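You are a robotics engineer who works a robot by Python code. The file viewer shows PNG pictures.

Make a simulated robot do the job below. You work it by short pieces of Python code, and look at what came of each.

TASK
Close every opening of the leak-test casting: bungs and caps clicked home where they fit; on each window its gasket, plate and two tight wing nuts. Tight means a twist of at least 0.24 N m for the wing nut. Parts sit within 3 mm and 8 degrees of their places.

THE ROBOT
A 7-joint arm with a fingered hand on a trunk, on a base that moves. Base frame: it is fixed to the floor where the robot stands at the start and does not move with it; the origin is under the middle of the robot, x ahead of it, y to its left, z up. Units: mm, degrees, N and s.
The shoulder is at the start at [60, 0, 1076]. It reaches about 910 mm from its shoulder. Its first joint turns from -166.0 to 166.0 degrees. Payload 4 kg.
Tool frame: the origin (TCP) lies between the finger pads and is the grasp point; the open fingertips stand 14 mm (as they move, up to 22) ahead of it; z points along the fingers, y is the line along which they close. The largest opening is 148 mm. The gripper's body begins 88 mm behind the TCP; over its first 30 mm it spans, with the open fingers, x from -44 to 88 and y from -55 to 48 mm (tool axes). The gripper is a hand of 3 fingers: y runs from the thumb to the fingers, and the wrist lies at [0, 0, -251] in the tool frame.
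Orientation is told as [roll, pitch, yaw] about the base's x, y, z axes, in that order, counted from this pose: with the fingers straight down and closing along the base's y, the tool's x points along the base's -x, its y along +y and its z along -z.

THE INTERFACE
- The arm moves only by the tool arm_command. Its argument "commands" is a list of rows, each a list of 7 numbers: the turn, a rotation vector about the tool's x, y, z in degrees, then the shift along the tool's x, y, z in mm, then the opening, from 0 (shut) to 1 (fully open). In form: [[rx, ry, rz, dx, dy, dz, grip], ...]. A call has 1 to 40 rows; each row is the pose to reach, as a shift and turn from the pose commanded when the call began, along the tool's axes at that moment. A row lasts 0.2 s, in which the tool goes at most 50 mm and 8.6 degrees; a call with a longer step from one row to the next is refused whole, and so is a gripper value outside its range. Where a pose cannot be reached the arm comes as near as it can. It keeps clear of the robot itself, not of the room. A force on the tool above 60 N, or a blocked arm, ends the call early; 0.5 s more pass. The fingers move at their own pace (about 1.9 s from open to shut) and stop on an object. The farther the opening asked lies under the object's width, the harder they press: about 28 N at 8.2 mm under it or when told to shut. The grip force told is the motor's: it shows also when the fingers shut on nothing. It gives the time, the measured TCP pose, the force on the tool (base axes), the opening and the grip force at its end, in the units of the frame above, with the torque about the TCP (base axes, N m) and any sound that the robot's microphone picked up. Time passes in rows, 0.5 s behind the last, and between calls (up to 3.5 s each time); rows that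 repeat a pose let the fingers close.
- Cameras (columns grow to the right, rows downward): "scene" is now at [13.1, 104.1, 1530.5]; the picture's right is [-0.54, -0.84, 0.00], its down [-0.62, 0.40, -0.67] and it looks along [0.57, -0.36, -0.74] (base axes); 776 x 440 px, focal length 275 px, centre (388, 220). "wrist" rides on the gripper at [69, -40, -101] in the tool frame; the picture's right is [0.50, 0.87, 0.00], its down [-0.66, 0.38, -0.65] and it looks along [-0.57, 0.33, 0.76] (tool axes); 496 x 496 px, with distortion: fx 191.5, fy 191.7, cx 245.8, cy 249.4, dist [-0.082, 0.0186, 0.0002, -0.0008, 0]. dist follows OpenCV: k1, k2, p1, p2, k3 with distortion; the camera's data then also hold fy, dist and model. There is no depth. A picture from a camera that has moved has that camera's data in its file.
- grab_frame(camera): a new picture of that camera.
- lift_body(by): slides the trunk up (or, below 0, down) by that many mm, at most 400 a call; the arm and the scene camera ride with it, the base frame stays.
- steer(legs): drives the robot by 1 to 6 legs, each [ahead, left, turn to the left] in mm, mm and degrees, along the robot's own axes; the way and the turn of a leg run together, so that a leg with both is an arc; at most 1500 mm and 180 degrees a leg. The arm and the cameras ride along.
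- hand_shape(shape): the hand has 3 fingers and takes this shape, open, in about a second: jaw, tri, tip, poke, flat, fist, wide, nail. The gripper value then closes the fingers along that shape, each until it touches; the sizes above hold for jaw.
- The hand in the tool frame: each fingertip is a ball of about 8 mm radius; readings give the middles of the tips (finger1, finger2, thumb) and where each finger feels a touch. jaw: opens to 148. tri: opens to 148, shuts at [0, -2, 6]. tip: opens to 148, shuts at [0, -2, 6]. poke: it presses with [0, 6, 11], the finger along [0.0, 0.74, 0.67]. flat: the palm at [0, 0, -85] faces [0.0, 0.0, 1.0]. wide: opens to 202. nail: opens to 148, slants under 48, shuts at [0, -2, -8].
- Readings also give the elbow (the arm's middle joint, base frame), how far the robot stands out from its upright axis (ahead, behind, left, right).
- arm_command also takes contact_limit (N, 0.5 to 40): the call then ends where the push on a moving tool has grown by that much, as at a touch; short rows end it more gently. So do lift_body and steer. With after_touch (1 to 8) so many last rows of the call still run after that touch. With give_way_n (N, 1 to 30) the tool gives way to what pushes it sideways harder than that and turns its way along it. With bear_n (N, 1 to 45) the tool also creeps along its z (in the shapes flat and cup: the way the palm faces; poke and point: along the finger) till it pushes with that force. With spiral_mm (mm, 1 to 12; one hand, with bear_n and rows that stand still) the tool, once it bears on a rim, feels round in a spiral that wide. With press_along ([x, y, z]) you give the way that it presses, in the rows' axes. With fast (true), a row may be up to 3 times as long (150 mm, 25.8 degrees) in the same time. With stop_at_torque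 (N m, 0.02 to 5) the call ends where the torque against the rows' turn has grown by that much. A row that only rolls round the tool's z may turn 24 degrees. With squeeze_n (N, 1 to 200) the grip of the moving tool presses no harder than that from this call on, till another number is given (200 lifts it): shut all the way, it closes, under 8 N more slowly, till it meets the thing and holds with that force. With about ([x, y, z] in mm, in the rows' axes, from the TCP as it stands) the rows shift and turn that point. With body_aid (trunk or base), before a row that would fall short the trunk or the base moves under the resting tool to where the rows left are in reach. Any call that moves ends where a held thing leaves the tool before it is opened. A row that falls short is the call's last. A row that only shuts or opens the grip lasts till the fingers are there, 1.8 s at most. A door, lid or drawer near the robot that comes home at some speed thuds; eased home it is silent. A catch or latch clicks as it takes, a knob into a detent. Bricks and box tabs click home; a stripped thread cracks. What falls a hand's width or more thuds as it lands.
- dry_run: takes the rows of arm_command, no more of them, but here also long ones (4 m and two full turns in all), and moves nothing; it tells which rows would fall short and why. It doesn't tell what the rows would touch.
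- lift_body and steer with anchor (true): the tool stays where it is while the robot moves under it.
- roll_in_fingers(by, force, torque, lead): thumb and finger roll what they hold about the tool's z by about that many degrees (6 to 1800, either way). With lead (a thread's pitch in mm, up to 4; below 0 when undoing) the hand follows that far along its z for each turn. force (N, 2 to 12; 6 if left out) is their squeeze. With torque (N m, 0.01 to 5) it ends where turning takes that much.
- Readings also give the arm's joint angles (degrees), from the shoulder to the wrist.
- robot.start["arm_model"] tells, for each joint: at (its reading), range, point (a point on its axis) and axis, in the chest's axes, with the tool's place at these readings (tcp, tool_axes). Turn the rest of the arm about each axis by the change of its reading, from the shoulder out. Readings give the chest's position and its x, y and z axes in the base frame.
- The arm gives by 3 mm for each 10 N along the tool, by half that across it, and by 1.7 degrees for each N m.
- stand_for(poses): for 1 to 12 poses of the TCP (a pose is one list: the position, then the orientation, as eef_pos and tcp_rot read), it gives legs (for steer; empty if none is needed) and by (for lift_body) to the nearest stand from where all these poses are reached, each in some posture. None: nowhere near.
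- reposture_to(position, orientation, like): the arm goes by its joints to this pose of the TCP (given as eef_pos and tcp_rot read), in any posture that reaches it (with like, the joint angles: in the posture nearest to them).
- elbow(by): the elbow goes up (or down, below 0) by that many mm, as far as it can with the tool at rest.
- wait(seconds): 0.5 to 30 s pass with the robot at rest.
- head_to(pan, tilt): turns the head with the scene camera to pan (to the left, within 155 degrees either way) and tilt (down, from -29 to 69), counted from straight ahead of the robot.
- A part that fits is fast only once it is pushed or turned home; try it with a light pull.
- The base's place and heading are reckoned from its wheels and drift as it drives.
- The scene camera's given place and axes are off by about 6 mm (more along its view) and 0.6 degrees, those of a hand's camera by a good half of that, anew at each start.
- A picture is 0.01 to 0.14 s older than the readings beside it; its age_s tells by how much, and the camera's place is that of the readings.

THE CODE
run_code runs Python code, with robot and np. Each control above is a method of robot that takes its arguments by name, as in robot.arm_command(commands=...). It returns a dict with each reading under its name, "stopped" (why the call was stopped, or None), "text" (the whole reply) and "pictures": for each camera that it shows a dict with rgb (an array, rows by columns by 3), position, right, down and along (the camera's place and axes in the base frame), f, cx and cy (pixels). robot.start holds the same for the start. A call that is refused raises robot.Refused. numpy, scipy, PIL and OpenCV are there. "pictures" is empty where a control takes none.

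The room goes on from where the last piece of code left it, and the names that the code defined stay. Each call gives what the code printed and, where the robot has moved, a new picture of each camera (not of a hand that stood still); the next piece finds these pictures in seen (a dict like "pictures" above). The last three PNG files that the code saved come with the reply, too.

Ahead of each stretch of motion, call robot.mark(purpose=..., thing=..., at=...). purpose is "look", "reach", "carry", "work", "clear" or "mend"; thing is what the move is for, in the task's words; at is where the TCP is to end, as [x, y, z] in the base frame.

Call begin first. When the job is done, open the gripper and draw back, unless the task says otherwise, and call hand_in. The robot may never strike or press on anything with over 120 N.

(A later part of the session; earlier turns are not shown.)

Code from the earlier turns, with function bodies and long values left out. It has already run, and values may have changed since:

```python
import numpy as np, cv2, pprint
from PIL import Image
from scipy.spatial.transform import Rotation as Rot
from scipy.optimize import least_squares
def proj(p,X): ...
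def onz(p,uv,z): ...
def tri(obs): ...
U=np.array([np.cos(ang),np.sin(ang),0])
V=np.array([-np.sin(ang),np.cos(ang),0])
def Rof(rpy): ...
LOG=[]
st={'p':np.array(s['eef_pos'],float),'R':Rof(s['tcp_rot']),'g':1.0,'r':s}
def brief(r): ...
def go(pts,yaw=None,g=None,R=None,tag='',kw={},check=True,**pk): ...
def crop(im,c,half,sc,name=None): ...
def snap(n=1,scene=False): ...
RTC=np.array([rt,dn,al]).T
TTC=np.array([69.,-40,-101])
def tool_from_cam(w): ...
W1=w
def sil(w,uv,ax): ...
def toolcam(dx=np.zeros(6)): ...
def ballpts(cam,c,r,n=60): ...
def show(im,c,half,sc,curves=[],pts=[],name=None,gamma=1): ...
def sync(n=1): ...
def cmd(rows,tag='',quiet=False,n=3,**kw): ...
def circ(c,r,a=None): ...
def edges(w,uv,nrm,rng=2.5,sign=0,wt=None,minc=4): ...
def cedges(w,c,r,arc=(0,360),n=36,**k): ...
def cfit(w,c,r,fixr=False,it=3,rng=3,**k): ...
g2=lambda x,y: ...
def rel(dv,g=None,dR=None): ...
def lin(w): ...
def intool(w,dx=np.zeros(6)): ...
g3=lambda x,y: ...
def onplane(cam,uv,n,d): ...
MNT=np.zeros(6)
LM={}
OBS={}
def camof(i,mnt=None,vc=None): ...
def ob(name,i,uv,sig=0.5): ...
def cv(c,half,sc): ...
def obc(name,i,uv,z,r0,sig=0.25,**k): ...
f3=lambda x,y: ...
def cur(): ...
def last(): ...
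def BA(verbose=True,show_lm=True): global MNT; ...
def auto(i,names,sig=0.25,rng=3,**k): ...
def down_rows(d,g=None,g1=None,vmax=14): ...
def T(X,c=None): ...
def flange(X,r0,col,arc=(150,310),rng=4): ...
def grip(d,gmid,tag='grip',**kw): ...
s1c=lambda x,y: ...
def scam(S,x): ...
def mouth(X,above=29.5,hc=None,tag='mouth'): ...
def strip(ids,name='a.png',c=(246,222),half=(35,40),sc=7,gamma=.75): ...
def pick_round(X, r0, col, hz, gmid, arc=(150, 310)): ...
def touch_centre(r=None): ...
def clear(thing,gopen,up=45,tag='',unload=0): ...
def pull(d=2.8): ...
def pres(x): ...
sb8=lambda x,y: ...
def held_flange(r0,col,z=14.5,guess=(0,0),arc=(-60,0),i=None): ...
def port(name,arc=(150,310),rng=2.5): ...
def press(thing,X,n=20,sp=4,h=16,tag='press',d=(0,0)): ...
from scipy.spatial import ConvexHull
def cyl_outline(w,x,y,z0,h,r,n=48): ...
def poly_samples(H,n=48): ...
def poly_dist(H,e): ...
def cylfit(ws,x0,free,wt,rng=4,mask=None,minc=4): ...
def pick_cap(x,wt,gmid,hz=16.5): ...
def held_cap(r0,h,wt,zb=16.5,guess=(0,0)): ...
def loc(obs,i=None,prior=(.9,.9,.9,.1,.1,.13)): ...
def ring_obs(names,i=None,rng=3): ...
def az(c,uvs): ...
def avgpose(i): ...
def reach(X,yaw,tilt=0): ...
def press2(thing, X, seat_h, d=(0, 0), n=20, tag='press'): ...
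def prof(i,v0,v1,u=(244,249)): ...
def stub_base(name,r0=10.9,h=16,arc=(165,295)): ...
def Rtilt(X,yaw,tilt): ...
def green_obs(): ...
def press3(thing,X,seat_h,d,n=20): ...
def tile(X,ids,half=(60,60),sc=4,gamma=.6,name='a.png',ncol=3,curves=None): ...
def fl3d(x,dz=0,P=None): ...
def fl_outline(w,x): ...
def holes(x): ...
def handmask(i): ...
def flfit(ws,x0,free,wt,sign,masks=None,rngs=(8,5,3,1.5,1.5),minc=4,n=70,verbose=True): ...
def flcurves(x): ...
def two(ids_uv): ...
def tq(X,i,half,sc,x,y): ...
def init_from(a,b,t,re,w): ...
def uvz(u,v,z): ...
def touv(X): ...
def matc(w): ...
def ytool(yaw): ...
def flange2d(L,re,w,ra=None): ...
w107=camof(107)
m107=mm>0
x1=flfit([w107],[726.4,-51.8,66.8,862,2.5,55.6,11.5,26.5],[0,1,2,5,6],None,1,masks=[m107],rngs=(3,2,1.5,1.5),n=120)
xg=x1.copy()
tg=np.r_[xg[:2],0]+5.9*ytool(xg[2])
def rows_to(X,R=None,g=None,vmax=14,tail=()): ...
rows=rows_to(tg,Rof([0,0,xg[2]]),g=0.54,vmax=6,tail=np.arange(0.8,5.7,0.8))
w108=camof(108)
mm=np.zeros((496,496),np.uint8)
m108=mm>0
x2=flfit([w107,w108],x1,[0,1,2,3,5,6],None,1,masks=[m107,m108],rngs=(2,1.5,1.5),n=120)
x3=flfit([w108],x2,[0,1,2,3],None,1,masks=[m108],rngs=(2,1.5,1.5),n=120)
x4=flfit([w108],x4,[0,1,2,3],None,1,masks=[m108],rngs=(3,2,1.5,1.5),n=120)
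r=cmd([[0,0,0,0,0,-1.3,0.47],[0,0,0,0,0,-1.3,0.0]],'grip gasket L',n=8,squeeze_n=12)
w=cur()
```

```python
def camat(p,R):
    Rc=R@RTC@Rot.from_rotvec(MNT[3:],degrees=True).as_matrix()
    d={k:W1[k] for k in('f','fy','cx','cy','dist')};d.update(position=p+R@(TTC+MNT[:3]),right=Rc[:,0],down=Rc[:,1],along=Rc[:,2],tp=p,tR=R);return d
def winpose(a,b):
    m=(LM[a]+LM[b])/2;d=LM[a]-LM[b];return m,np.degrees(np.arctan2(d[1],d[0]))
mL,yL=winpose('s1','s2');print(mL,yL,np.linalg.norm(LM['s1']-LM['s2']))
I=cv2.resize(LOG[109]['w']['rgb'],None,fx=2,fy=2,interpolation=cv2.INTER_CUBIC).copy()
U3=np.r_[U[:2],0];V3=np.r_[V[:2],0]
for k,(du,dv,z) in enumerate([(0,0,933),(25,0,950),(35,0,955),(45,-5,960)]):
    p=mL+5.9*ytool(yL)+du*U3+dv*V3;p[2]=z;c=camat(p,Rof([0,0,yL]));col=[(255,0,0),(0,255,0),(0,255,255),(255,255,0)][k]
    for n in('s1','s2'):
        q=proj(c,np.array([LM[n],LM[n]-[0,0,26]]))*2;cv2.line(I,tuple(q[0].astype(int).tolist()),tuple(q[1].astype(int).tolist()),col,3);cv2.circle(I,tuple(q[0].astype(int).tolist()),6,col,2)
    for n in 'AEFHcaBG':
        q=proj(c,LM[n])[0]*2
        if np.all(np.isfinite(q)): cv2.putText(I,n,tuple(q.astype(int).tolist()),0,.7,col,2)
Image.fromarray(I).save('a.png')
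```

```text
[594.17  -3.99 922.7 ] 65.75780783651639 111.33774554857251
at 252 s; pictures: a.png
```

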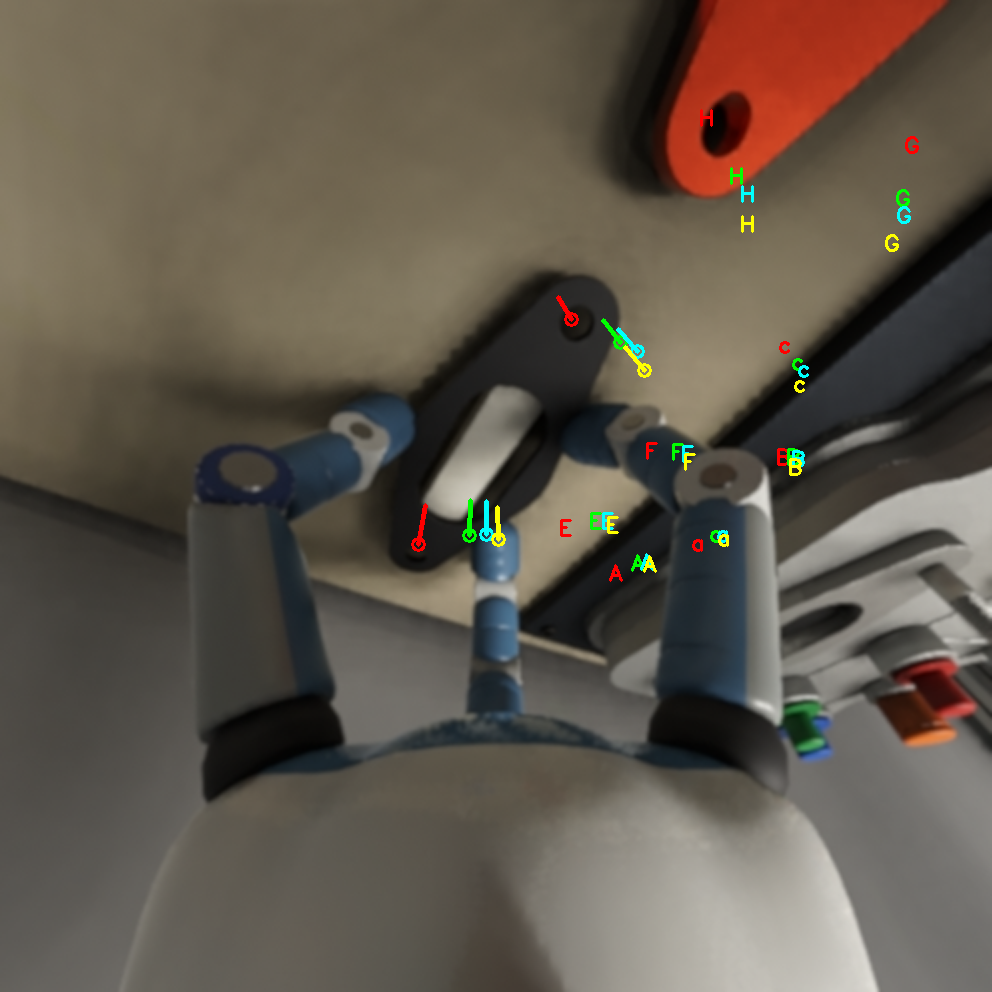

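```python
p=mL+5.9*ytool(yL)+72*U3+6*V3;p[2]=950;c=camat(p,Rof([0,0,yL]))
for n in('s1','s2'): print(n,proj(c,np.array([LM[n],LM[n]-[0,0,26]]))*2)
cur()
fin=mL+5.9*ytool(yL);fin[2]=905
robot.mark(purpose='carry',thing='large gasket',at=[float(x) for x in fin])
r=go([st['p']+[0,0,70],p],yaw=yL,tag='carry gasket L',kw=dict(n=12),vmax=16,blend=50)
w=cur()
show(w['rgb'],(300,200),(190,150),4,[proj(w,circ(LM[n],3)) for n in('s1','s2')],gamma=.7,name='a.png');
```

```text
s1 [[552.41 557.46]
 [546.89 523.26]]
s2 [[723.04 391.93]
 [695.11 365.21]]
#110 t=255.0 eef_pos=[656.1, -21.0, 948.8] tcp_rot=[0.1, 0.1, 66.0] wrist_force=[0.0, 0.3, 0.3] torque=[0.03, 0.01, 0.0] opening=58.1 gripper_force=11.7 | stopped: None
    fingertips: [[28.8, 17.4, 5.3], [-28.3, 16.1, 4.8], [0.5, -39.8, 6.0]]
    touch: [[27.1, 11.1, 5.3], [-27.7, 10.3, 4.2], [1.0, -34.9, 5.8]]
    joint angles: [-150.3, -66.9, -105.7, 93.6, -66.9, 74.2, -98.8]
    joints allow a turn about the tool's z of: [280.0, -70.0]
    cam-tcp [656.6  -19.83 949.36] [ 0.12  0.19 66.07]
at 255 s; pictures: scene, wrist, a.png
```

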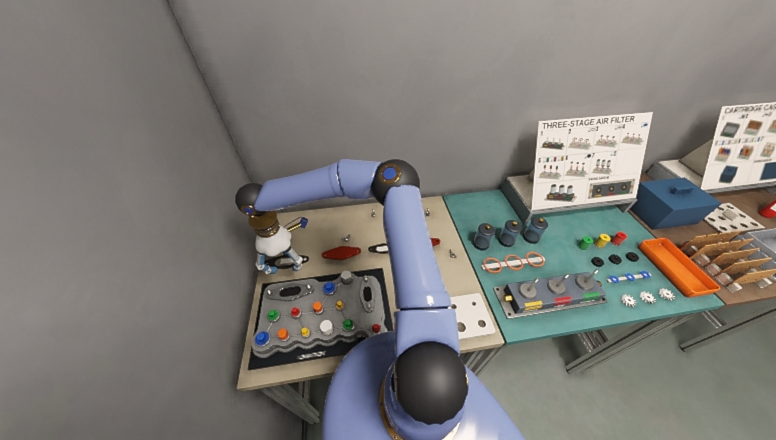

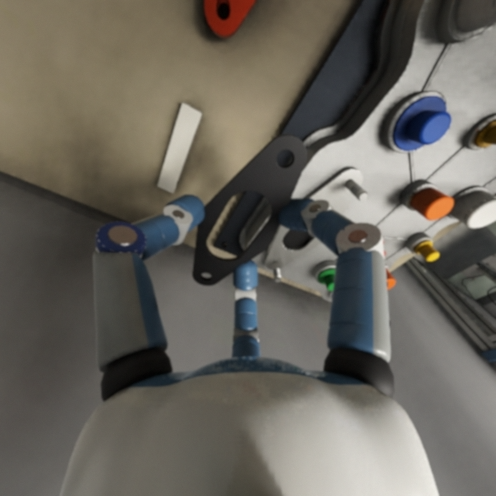

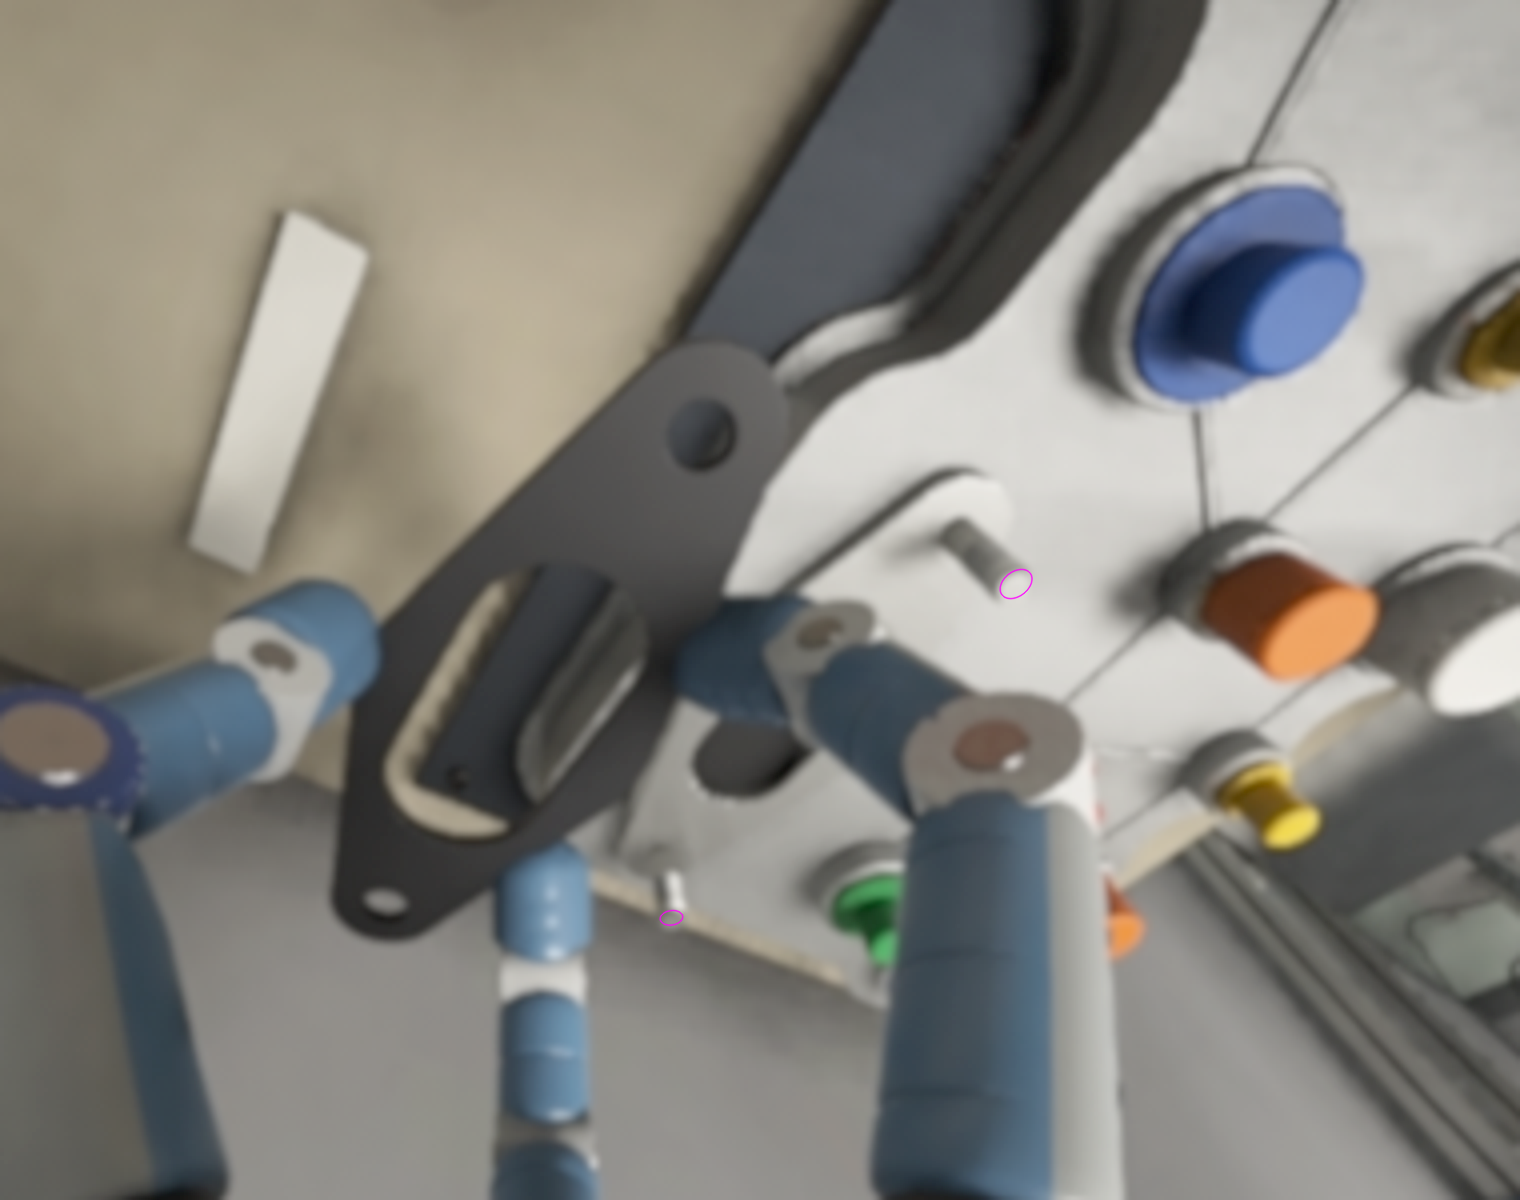

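```python
def H3(h,P,dz=0):
    # h=[x,y,z,rx,ry,rz] pose of top face in the tool frame (tool z = down)
    return np.c_[P,np.full(len(P),dz)]@Rot.from_rotvec(h[3:6],degrees=True).as_matrix().T+h[:3]
def hcirc(c,r,n=40):
    a=np.linspace(0,2*np.pi,n,endpoint=False);return np.c_[np.cos(a),np.sin(a)]*r+c
def held_outline(h,sh):
    tc=toolcam(MNT);P=flange2d(*sh[:3]);uv=np.vstack([proj(tc,H3(h,P)),proj(tc,H3(h,P,sh[3]))]);return uv[ConvexHull(uv).vertices]
def held_curves(h,sh):
    tc=toolcam(MNT);H=held_outline(h,sh);cl=lambda q:np.vstack([q,q[:1]])
    return [cl(H)]+[cl(proj(tc,H3(h,hcirc([s*sh[0],0],sh[4]),dz))) for s in(1,-1) for dz in(0,sh[3])]
def held_fit(i,h0,sh0,mask,freeS=(),wt=None,sign=0,rngs=(5,3,1.5,1.5),tiltsig=1.5,minc=3,zprior=None,dbg=False):
    w=LOG[i]['w'];h=np.array(h0,float);sh=np.array(sh0,float);freeS=list(freeS)
    for rng in rngs:
        P,N=poly_samples(held_outline(h,sh),200);ok=~mask[np.round(P[:,1]).astype(int),np.round(P[:,0]).astype(int)];P,N=P[ok],N[ok]
        E=edges(w,P,N,rng=rng,sign=sign,wt=wt,minc=minc)[0]
        def rs(y):
            s=sh.copy();s[freeS]=y[6:]
            return np.r_[poly_dist(held_outline(y[:6],s),E),y[3:5]/tiltsig*.3,[] if zprior is None else [(y[2]-zprior[0])/zprior[1]*.3]]
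        q=least_squares(rs,np.r_[h,sh[freeS]],loss='soft_l1',f_scale=.25,max_nfev=20);h=q.x[:6];sh[freeS]=q.x[6:]
    print('held',h,sh,len(E),np.median(np.abs(q.fun)).round(2))
    return (h,sh,E) if dbg else (h,sh)
def fmask(discs):
    mm=np.zeros((496,496),np.uint8)
    for x,y,r_ in discs: cv2.circle(mm,(int(x),int(y)),int(r_),1,-1)
    return mm>0
mk=fmask([(192,212,19),(292,215,19),(247,268,15)])
shGL=np.array([55.6,12.1,27.0,2.0,4.5])
hG,_,E=held_fit(110,[0,-7,4,0,0,0],shGL,mk,dbg=True)
hG2,sh2=held_fit(110,hG,shGL,mk,freeS=(1,2,3),rngs=(1.5,1.5))
w=cur()
A=show(w['rgb'],(252,210),(70,85),6,held_curves(hG2,sh2),pts=[E],gamma=.5)
Image.fromarray(A).save('a.png')
def studc(w,X,r=3,h=26): return [proj(w,circ(X,r)),proj(w,circ(X-[0,0,h],r))]
ims=[]
for n in('s1','s2'):
    c=proj(w,LM[n]-[0,0,13])[0];ims+= [show(w['rgb'],c,22,12,[],gamma=1.2),show(w['rgb'],c,22,12,studc(w,LM[n]),gamma=1.2)]
Image.fromarray(np.vstack([np.hstack(ims[:2]),np.hstack(ims[2:])])).save('b.png')
```

```text
held [ 0.7  -8.63  4.39 -3.03 -0.04 -0.04] [55.6 12.1 27.   2.   4.5] 149 0.17
held [ 0.46 -8.06  4.94  0.28 -0.46 -0.01] [55.6  12.18 27.55  3.27  4.5 ] 149 0.12
at 255 s; pictures: a.png, b.png
```

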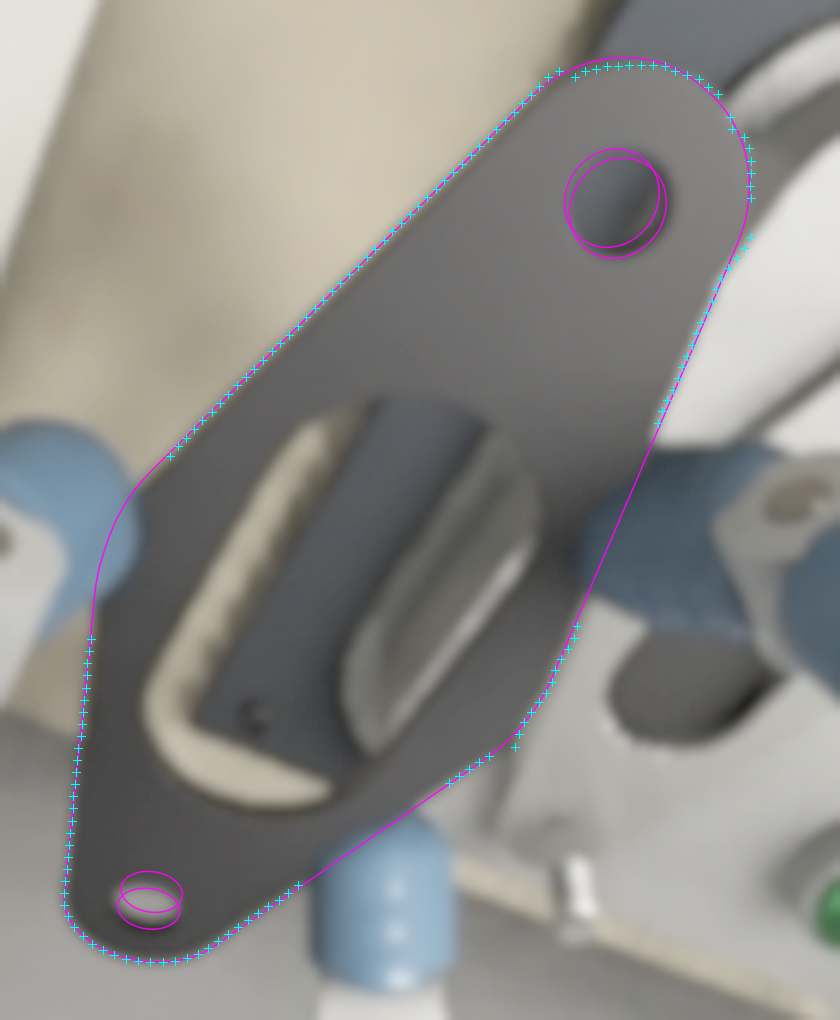

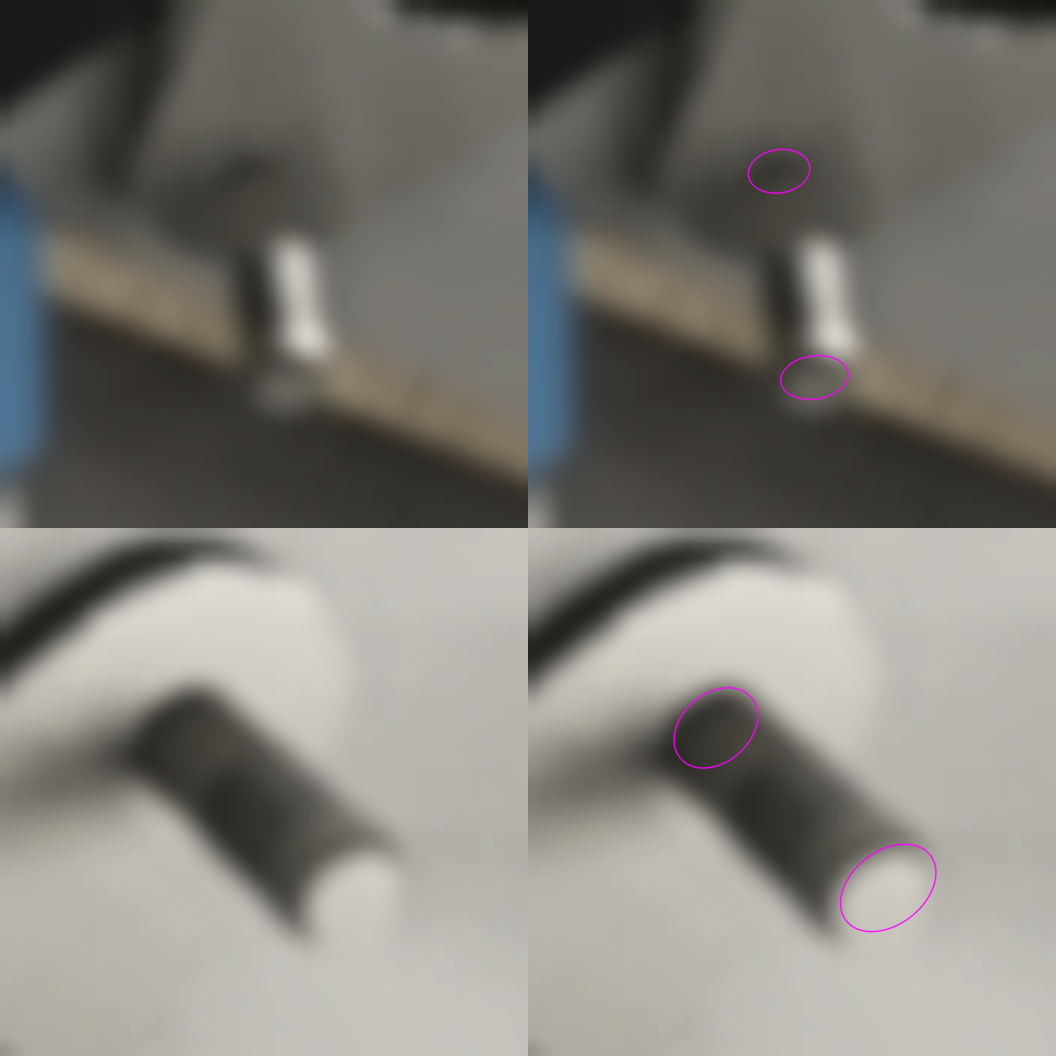

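```python
def linw(w,g=2.2):
    d=dict(w);d['rgb']=255*(w['rgb']/255.)**g;return d
_edges0=edges
def edgesL(w,uv,nrm,rng=2.5,sign=0,wt=None,minc=4):
    return _edges0(linw(w),uv,nrm,rng,sign,wt,minc*.25)
def held_fitL(*a,**k):
    global edges
    edges=edgesL
    try: return held_fit(*a,**k)
    finally: edges=_edges0
mk2=mk|fmask([(283,133,8),(304,150,9)])
hG3,sh3,E=held_fitL(110,hG2,sh2,mk2,freeS=(1,2,3),rngs=(1.5,1.5),dbg=True)
hG4,sh4=held_fitL(110,hG2,[55.6,12.2,27.7,3,4.5],mk2,freeS=(1,2),rngs=(1.5,1.5),tiltsig=.5)
for h in(hG,hG2,hG3,hG4): print(H3(h,np.array([[55.6,0],[-55.6,0]])).round(2).tolist())
print({k:v for k,v in OBS.items() if k[0] in('s1','s2')})
tile(LM['s1']-[0,0,10],[6,45,67,84,88,89,93,97,102,105,106,110],half=(20,20),sc=9,ncol=4,gamma=1,curves=lambda w:studc(w,LM['s1'],3.8),name='a.png')
tile(LM['s2']-[0,0,10],[6,45,67,84,88,89,93,97,102,105,106,110],half=(20,20),sc=9,ncol=4,gamma=1,curves=lambda w:studc(w,LM['s2'],3.8),name='b.png')
```

```text
held [-0.01 -7.66  6.01  0.77 -1.26  0.12] [55.6  12.74 28.29  2.9   4.5 ] 130 0.11
held [ 0.16 -7.88  5.48  0.2  -1.01  0.07] [55.6  12.6  28.08  3.    4.5 ] 130 0.11
[[56.3, -8.66, 4.43], [-54.9, -8.6, 4.35]]
[[56.06, -8.07, 5.38], [-55.13, -8.05, 4.5]]
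[[55.58, -7.55, 7.23], [-55.59, -7.76, 4.78]]
[[55.75, -7.81, 6.45], [-55.43, -7.95, 4.5]]
{('s2', 14): (array([113.67, 254.67]), 0.6), ('s2', 1): (array([206.85, 350.05]), 1), ('s2', 9): (array([206.89, 323.44]), 0.7), ('s1', 18): (array([177.42, 299.25]), 0.8), ('s2', 32): (array([149., 205.]), 0.8), ('s1', 32): (array([205.33, 289.  ]), 0.8), ('s1', 55): (array([299.33, 283.67]), 0.7), ('s1', 54): (array([160.12, 262.62]), 0.8), ('s2', 59): (array([ 39.67, 218.  ]), 0.8), ('s1', 67): (array([295.  , 321.67]), 0.7), ('s2', 84): (array([304.33, 289.  ]), 0.8), ('s2', 102): (array([ 91.67, 152.  ]), 0.5)}
at 255 s; pictures: a.png, b.png
```

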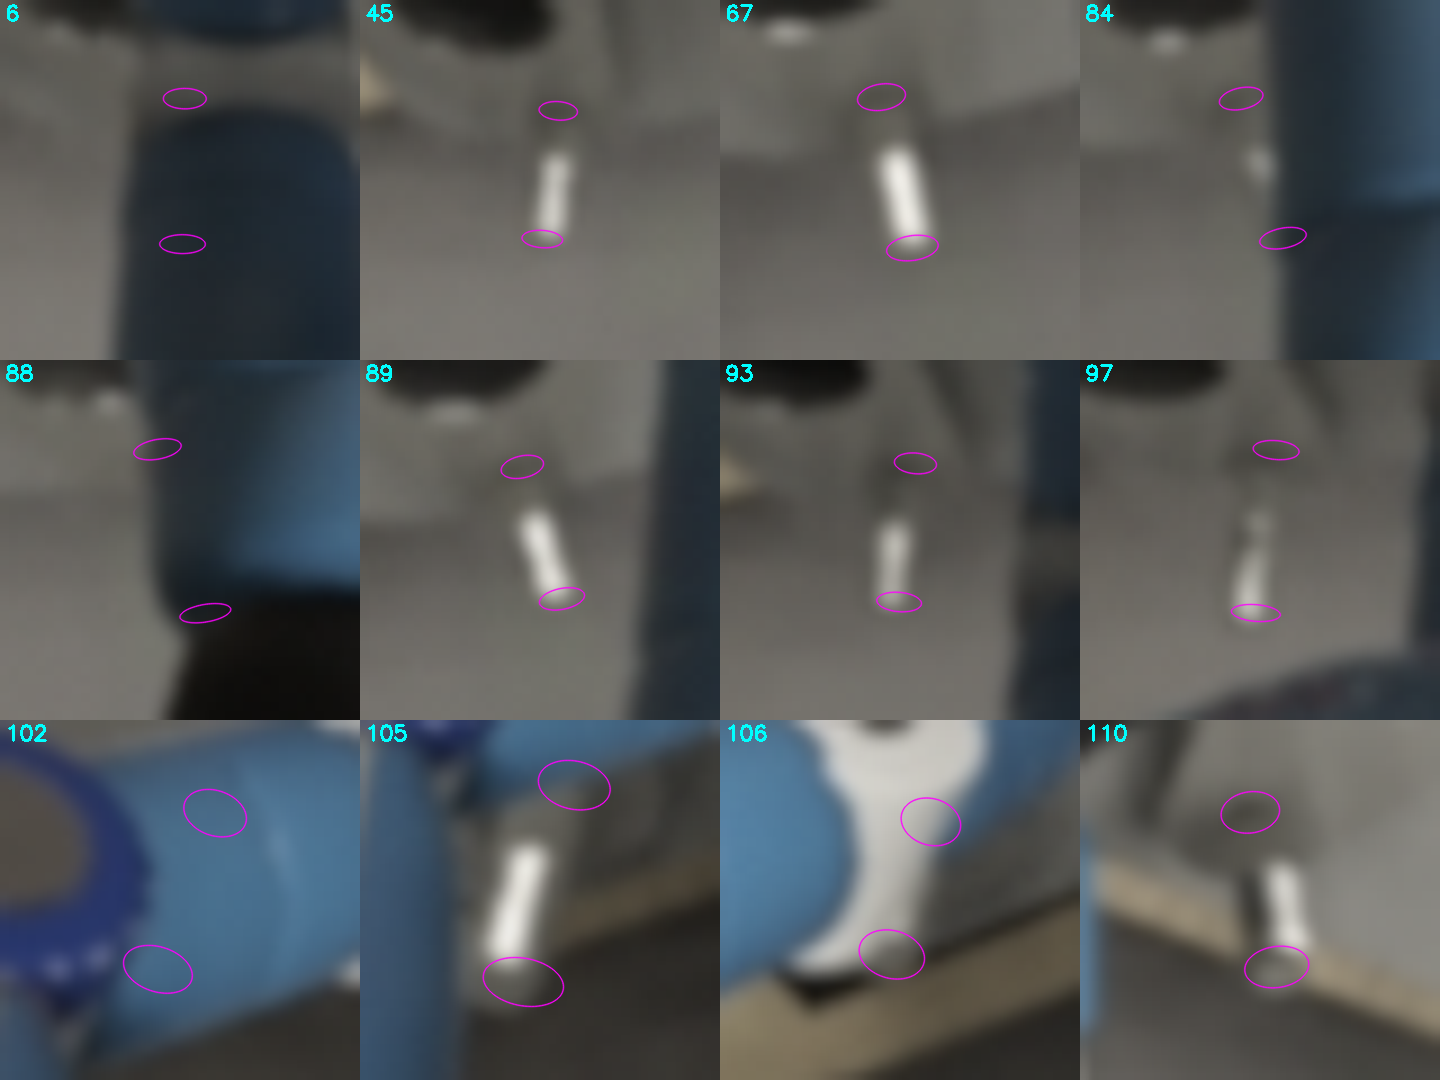

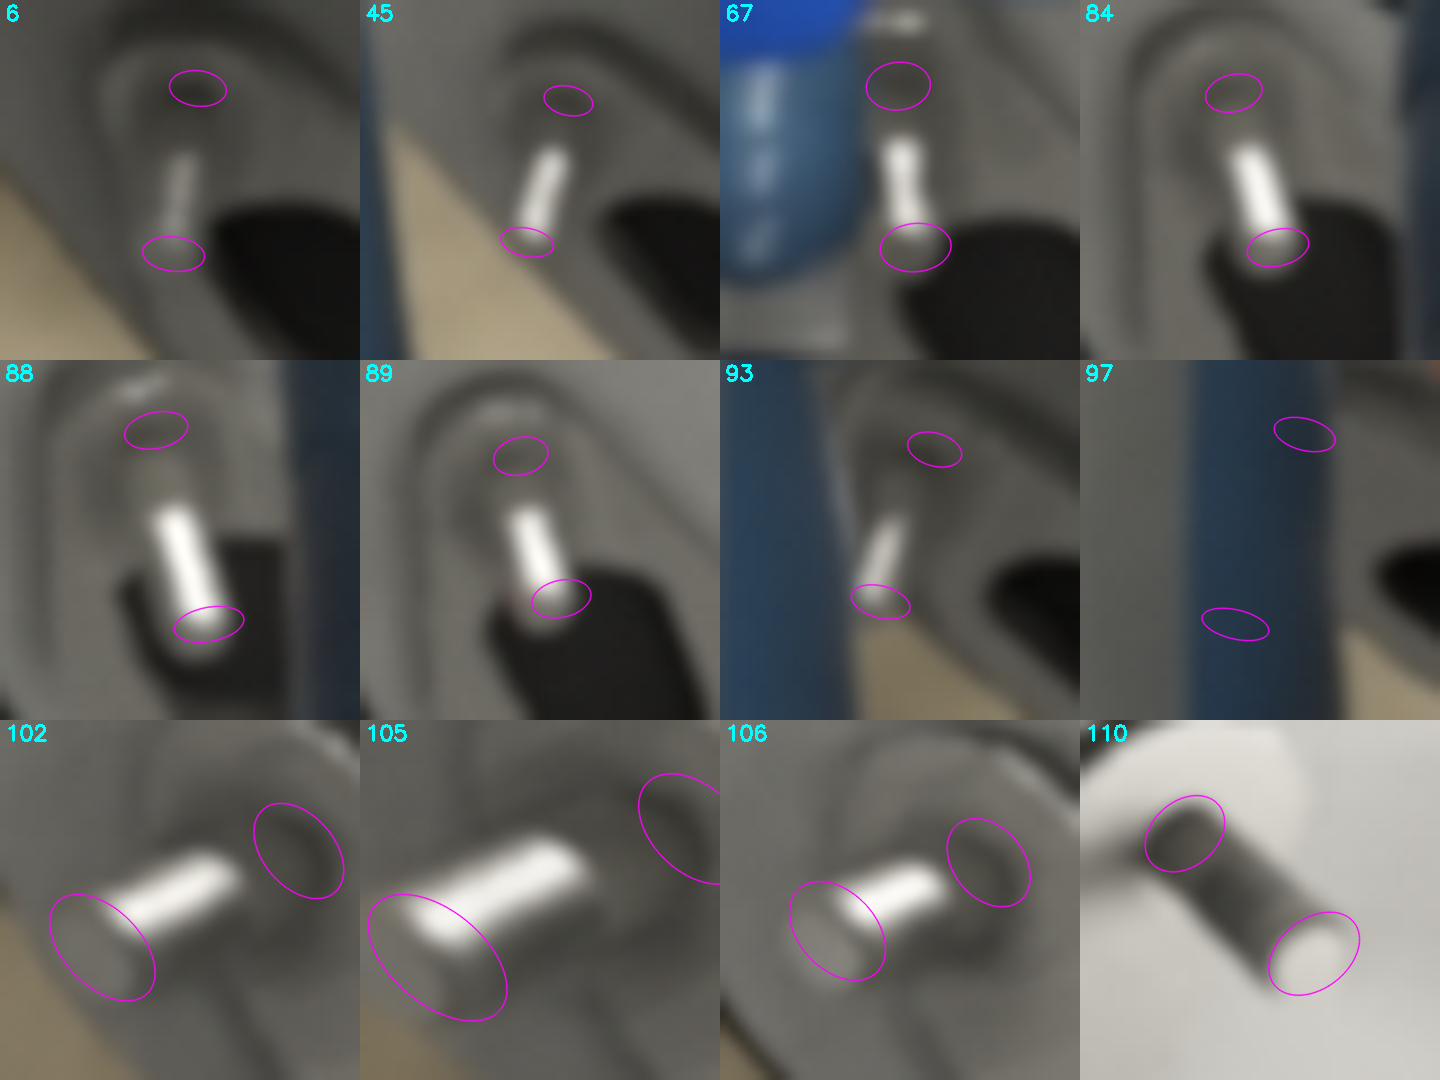

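```python
X,res_=tri([(camof(110),np.array([433.9,127.6])),(camof(106),np.array([35.,36.]))]);print(X,res_)
X2,res_=tri([(camof(110),np.array([110+1320/4,50+635/4])),(camof(106),np.array([149.,41.]))]);print(X2,res_)
X3,res_=tri([(camof(110),np.array([110+1292/4,50+825/4])),(camof(106),np.array([267.,48.]))]);print(X3,res_)
for nm,XX,rr in(('Ht',X,9.),('ct',X2,10.5),('Bt',X3,6.)):
    tile(XX,[102,103,104,105,106,110],half=(30,30),sc=6,ncol=6,gamma=.8,curves=lambda w:[proj(w,circ(XX,rr))],name=nm+'.png')
Image.fromarray(np.vstack([np.array(Image.open(n+'.png')) for n in('Ht','ct','Bt')])).resize((1800,900)).save('a.png')
```

```text
[ 540.78 -104.74  915.85] [1.43, 2.48]
[499.13 -52.37 923.49] [0.35, 0.61]
[458.7    0.5  921.01] [0.3, 0.59]
at 255 s; pictures: a.png
```

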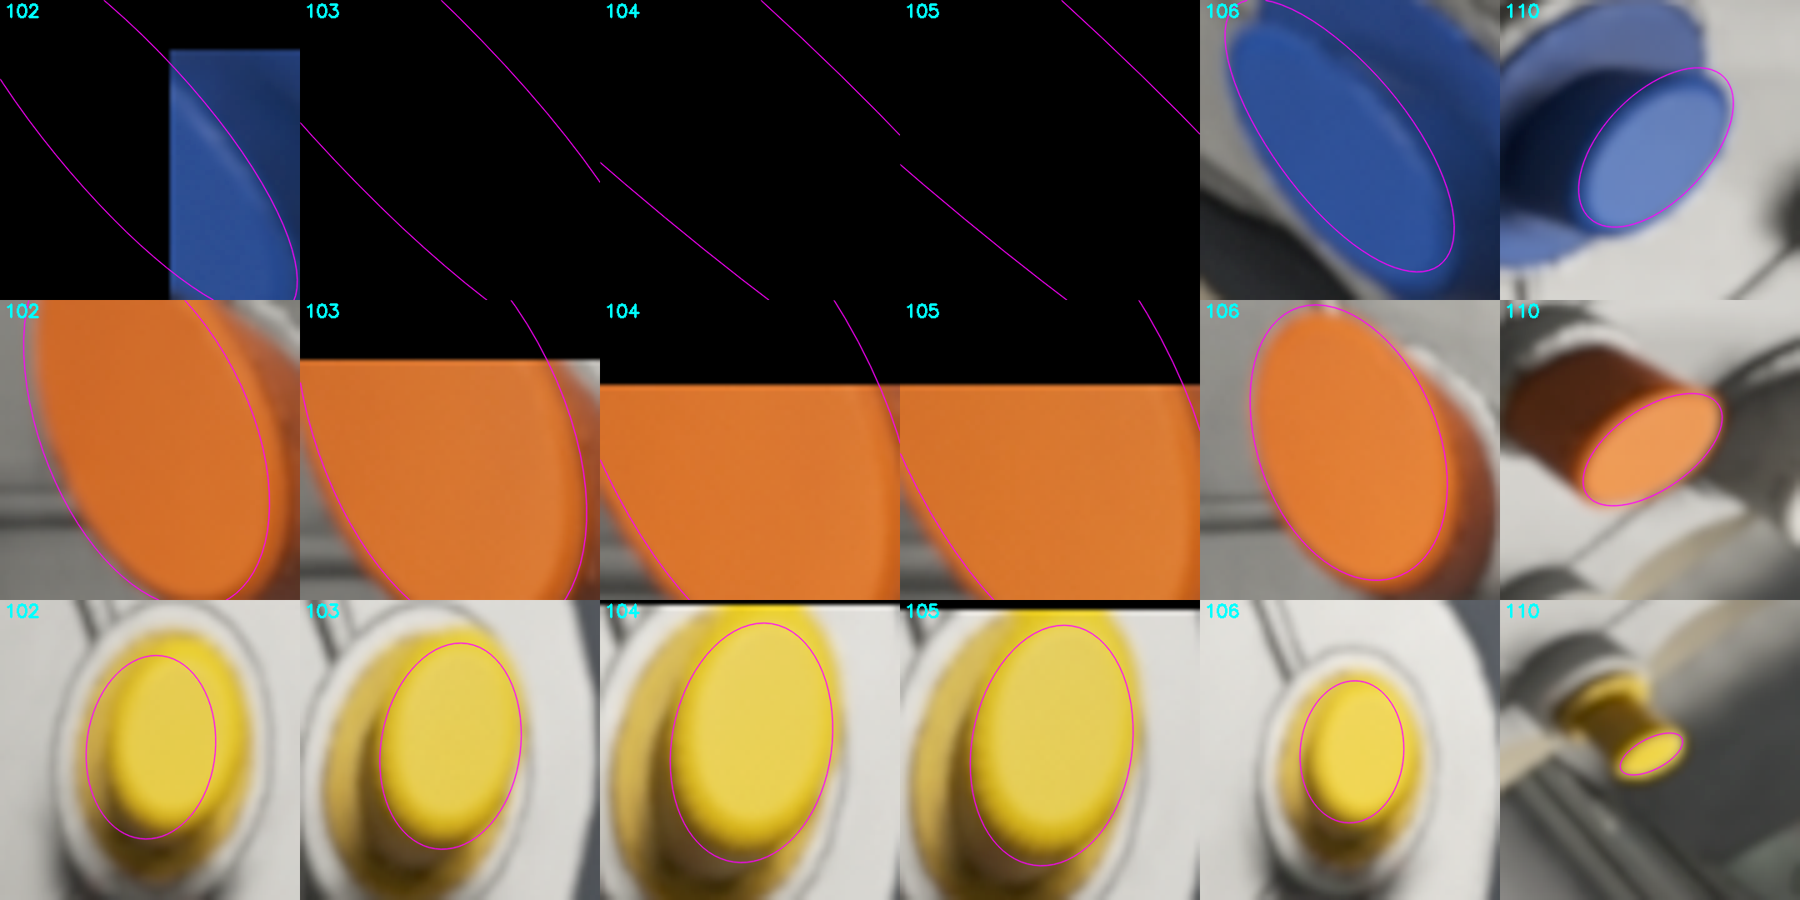

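```python
def tob(name,X,i,xy,half,sc,sig):
    c=np.round(proj(camof(i),X)[0]);ob(name,i,cv(c,half,sc)(*xy),sig)
Xs2=LM['s2']-[0,0,10];Xs1=LM['s1']-[0,0,10]
new=[('s2',Xs2,88,(200,280),.6),('s2',Xs2,89,(185,252),.6),('s2',Xs2,84,(188,256),.6),('s2',Xs2,102,(90,242),.5),('s2',Xs2,105,(48,255),.7),('s2',Xs2,106,(102,235),.5),('s2',Xs2,110,(232,240),.4),
('s1',Xs1,110,(195,258),.4),('s1',Xs1,105,(140,275),.7),('s1',Xs1,67,(192,262),.7)]
tmp=[]
for n,X_,i,xy,sg in new:
    c=np.round(proj(camof(i),X_)[0]);tmp.append((n,i,cv(c,20,9)(*xy),sg))
# knob tops (tile was shown resized by 1800/2160)
k=1/ (1800/2160)
for n,X_,i,xy,sg in[('Ht',X,106,(1338-1200,152),1.2),('Ht',X,110,(1657-1500,157),.4),('ct',X2,106,(1352-1200,447-300),.6),('ct',X2,110,(1652-1500,450-300),.3),('ct',X2,102,(155,425-300),1.2),
    ('Bt',X3,102,(172,737-600),.5),('Bt',X3,105,(1058-900,735-600),.6),('Bt',X3,106,(1358-1200,748-600),.4),('Bt',X3,110,(1652-1500,753-600),.3)]:
    c=np.round(proj(camof(i),X_)[0]);tmp.append((n,i,cv(c,30,6)(xy[0]*k,xy[1]*k),sg))
for n,i,uv,sg in tmp: ob(n,i,uv,sg)
for key in[('s1',18),('s1',32),('s1',55),('s1',54),('s2',1),('s2',9),('s2',32)]: OBS[key]=(OBS[key][0],1.5)
BA(show_lm=['s1','s2','Ht','ct','Bt','B','c','H'])
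print(winpose('s1','s2'),np.linalg.norm(LM['s1']-LM['s2']))
```

```text
mount [ 2.77 -3.03 -4.61 -0.33  0.47  0.08] +- [0.43 0.36 0.51 0.1  0.1  0.09] cost 71.4 n 268
big residuals {('d', 6): [0.9, 0.6], ('s4', 1): [-0.6, -2.0], ('a', 14): [-1.1, -1.7], ('a', 32): [0.6, 1.0], ('s2', 59): [-1.1, 1.9]}
last views {105: [-0.49, 0.85, -0.22, 0.01, 0.0, 0.0], 106: [-0.71, 0.18, -0.42, 0.02, 0.01, -0.05], 110: [0.38, -0.38, -0.1, -0.02, 0.01, 0.01]}
s1 [617.58  46.42 923.85] [0.59 0.68 0.77]
s2 [572.24 -54.92 923.39] [0.45 0.43 0.58]
Ht [ 540.56 -104.84  916.29] [0.73 0.56 0.89]
ct [497.69 -52.75 922.03] [0.52 0.48 0.73]
Bt [456.74   0.95 919.45] [0.51 0.45 0.86]
B [456.38   0.91 901.82] [0.42 0.44 0.61]
c [499.02 -52.5  917.81] [0.37 0.37 0.52]
H [ 542.42 -104.07  899.25] [0.42 0.4  0.58]
(array([594.91,  -4.25, 923.62]), np.float64(65.8936676876921)) 111.02749622828082
at 255 s; pictures: none, as the robot has not moved
```

```python
w=cur()
a=onz(w,OBS[('s1',110)][0],923.6);b=onz(w,OBS[('s2',110)][0],923.6);d=(a-b).ravel();print(a,b,np.degrees(np.arctan2(d[1],d[0])),np.linalg.norm(d))
mL,yL=winpose('s1','s2');yL=66.1
hG=np.array([0.25,-7.9,5.3,0.2,-0.6,0.05]);shGL=np.array([55.5,12.5,28.,3.,4.5])
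Rt=Rof([0,0,yL]);p=mL-Rt@np.r_[hG[:2],0];p[2]=935
print(p,st['p'])
r=go([p+[4,-2,10],p],R=Rt,tag='gasket L over studs',kw=dict(n=16),vmax=14,blend=20)
w=cur()
show(w['rgb'],(300,200),(190,150),4,[proj(w,circ(LM[n],2.8)) for n in('s1','s2')]+[proj(w,circ(LM[n],r_)) for n,r_ in(('Ht',8),('ct',10.5),('Bt',5))],gamma=.6,name='a.png');
```

```text
[617.57  46.88 923.6 ] [572.16 -55.08 923.6 ] 65.99393217983561 111.61380558135245
[587.79  -0.82 935.  ] [658.7  -24.12 948.98]
#111 t=257.2 eef_pos=[584.5, 2.6, 935.1] tcp_rot=[0.2, 0.1, 66.0] wrist_force=[0.3, -0.3, 0.0] torque=[-0.02, 0.01, -0.02] opening=58.3 gripper_force=11.3 | stopped: None
    fingertips: [[28.8, 17.4, 5.3], [-28.3, 15.0, 5.0], [0.5, -39.8, 6.0]]
    touch: [[28.3, 12.4, 4.1], [-26.9, 9.6, 5.2], [1.0, -34.5, 6.4]]
    joint angles: [-148.5, -63.8, -104.9, 109.0, -68.3, 68.9, -86.4]
    joints allow a turn about the tool's z of: [270.0, -90.0]
    cam-tcp [584.95   3.79 935.07] [ 0.23  0.16 66.13]
at 257 s; pictures: scene, wrist, a.png
```

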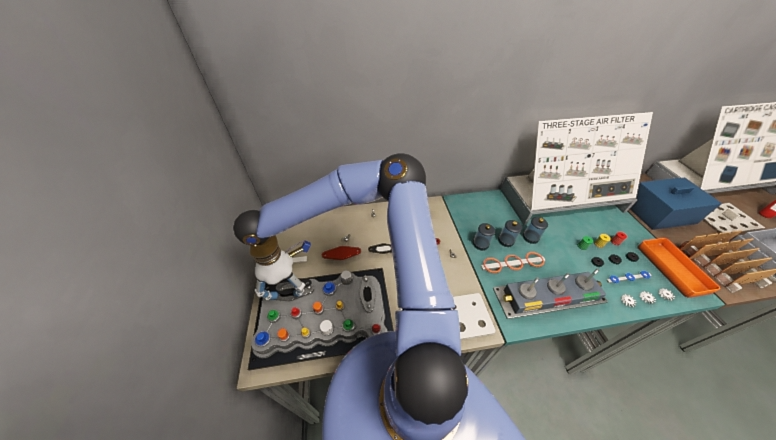

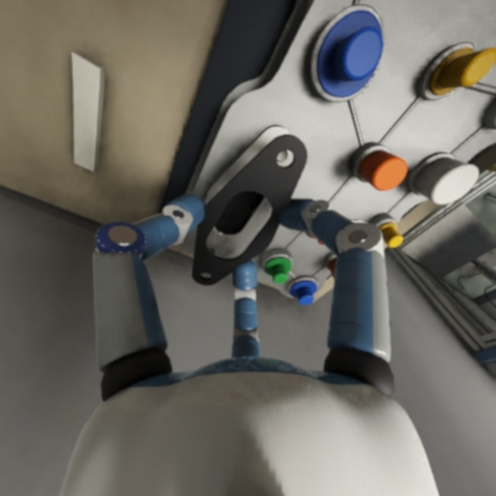

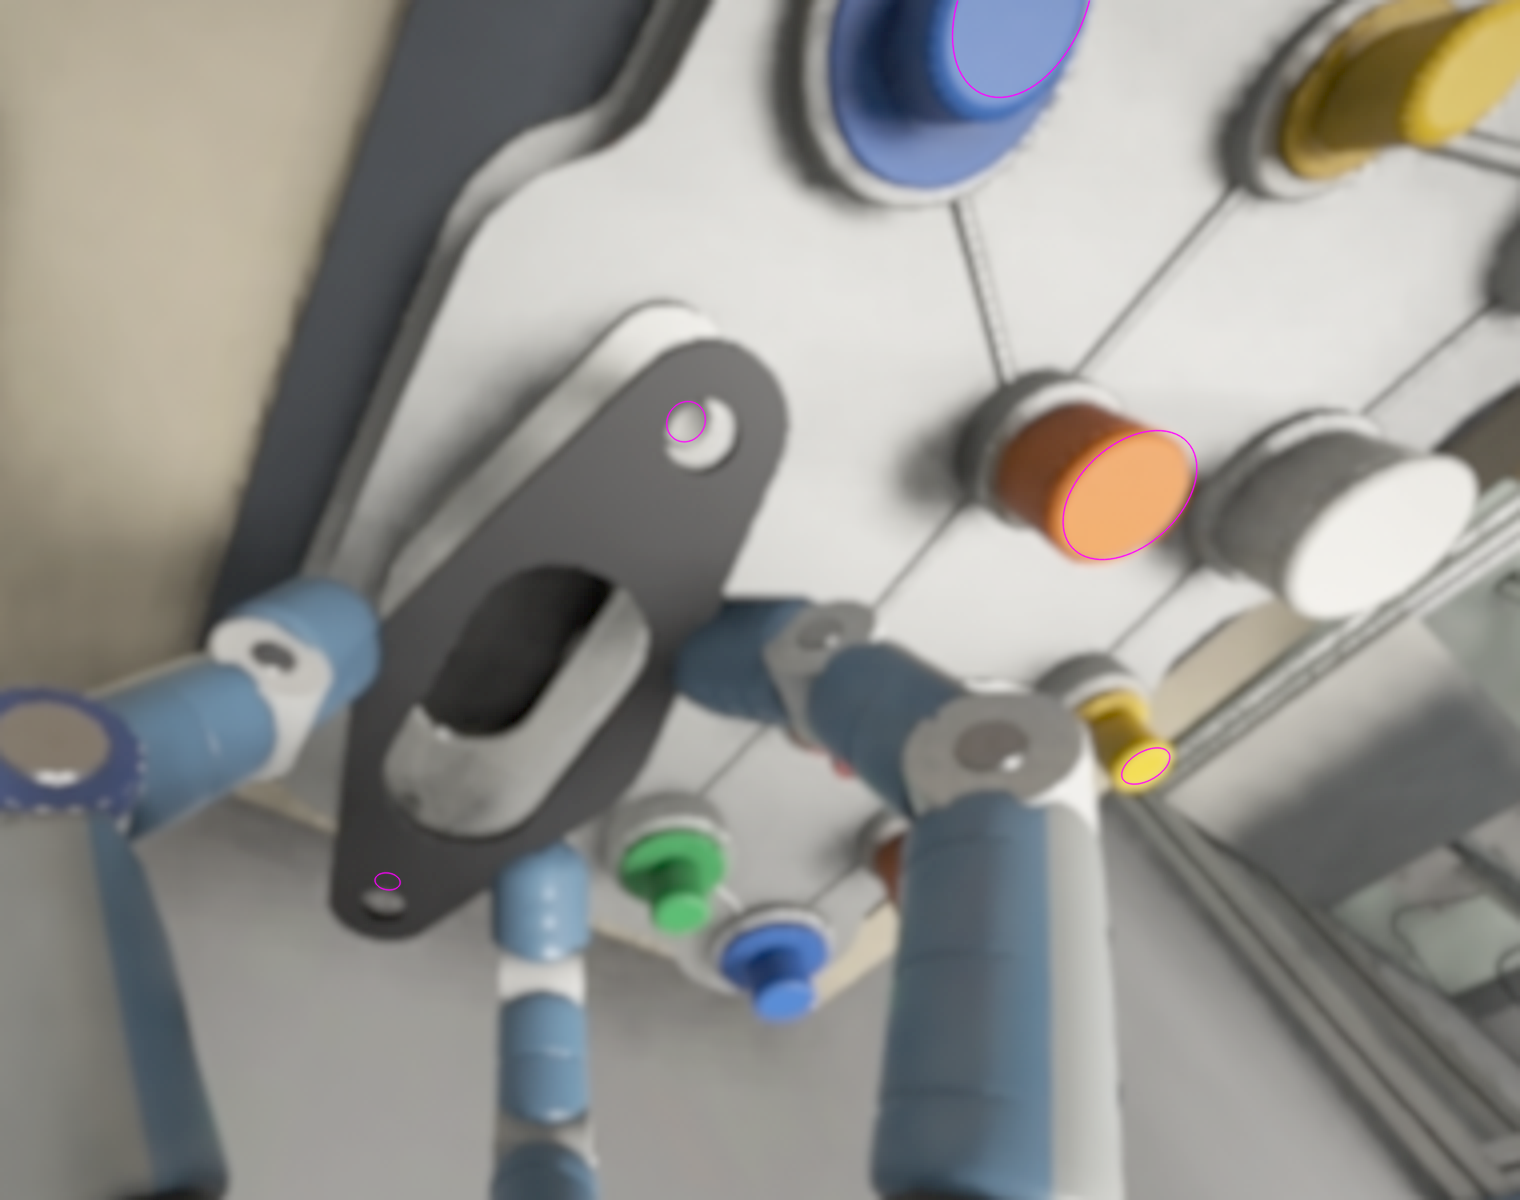

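```python
w=cur()
c=(284,158)
A=show(w['rgb'],c,14,20,[],gamma=1.3);B=show(w['rgb'],c,14,20,[proj(w,circ(LM['s2'],2.8))]+held_curves(hG,shGL),gamma=1.3)
Image.fromarray(np.hstack([A,B])).save('a.png')
tops={'Ht':8,'ct':10.3,'Bt':5.5}
ims=[]
for n,r_ in tops.items():
    for i in(110,111):
        ww=camof(i);cc,rr,e,res=cfit(ww,LM[n],r_,rng=3,wt=[.3,.5,.2] if n=='Ht' else [0,1,0],sign=0 if n!='Ht' else 0)
        ims.append(show(ww['rgb'],proj(ww,LM[n])[0],28,7,[proj(ww,circ(cc,rr))],pts=[e]));print(n,i,cc-LM[n],rr,res)
Image.fromarray(np.vstack([np.hstack(ims[0::2]),np.hstack(ims[1::2])])).save('b.png')
```

```text
Ht 110 [1.51 0.54 0.  ] 9.639452642708397 0.13112522296957962
Ht 111 [1.13 1.4  0.  ] 9.510657837919537 0.11214012419097585
ct 110 [-0.76  0.07  0.  ] 12.141295783584416 0.4120607900470521
ct 111 [1.91 0.58 0.  ] 11.087746342768495 0.15573222878466275
Traceback (most recent call last):
  File "code94", line 9, in <module>
    ww=camof(i);cc,rr,e,res=cfit(ww,LM[n],r_,rng=3,wt=[.3,.5,.2] if n=='Ht' else [0,1,0],sign=0 if n!='Ht' else 0)
                            ~~~~^^^^^^^^^^^^^^^^^^^^^^^^^^^^^^^^^^^^^^^^^^^^^^^^^^^^^^^^^^^^^^^^^^^^^^^^^^^^^^^^^^
  File "code10", line 29, in cfit
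    X=onz(w,e,c[2])[:,:2]
      ~~~~~~~~~~~~~^^^^^^
IndexError: too many indices for array: array is 1-dimensional, but 2 were indexed
at 257 s; pictures: a.png
```

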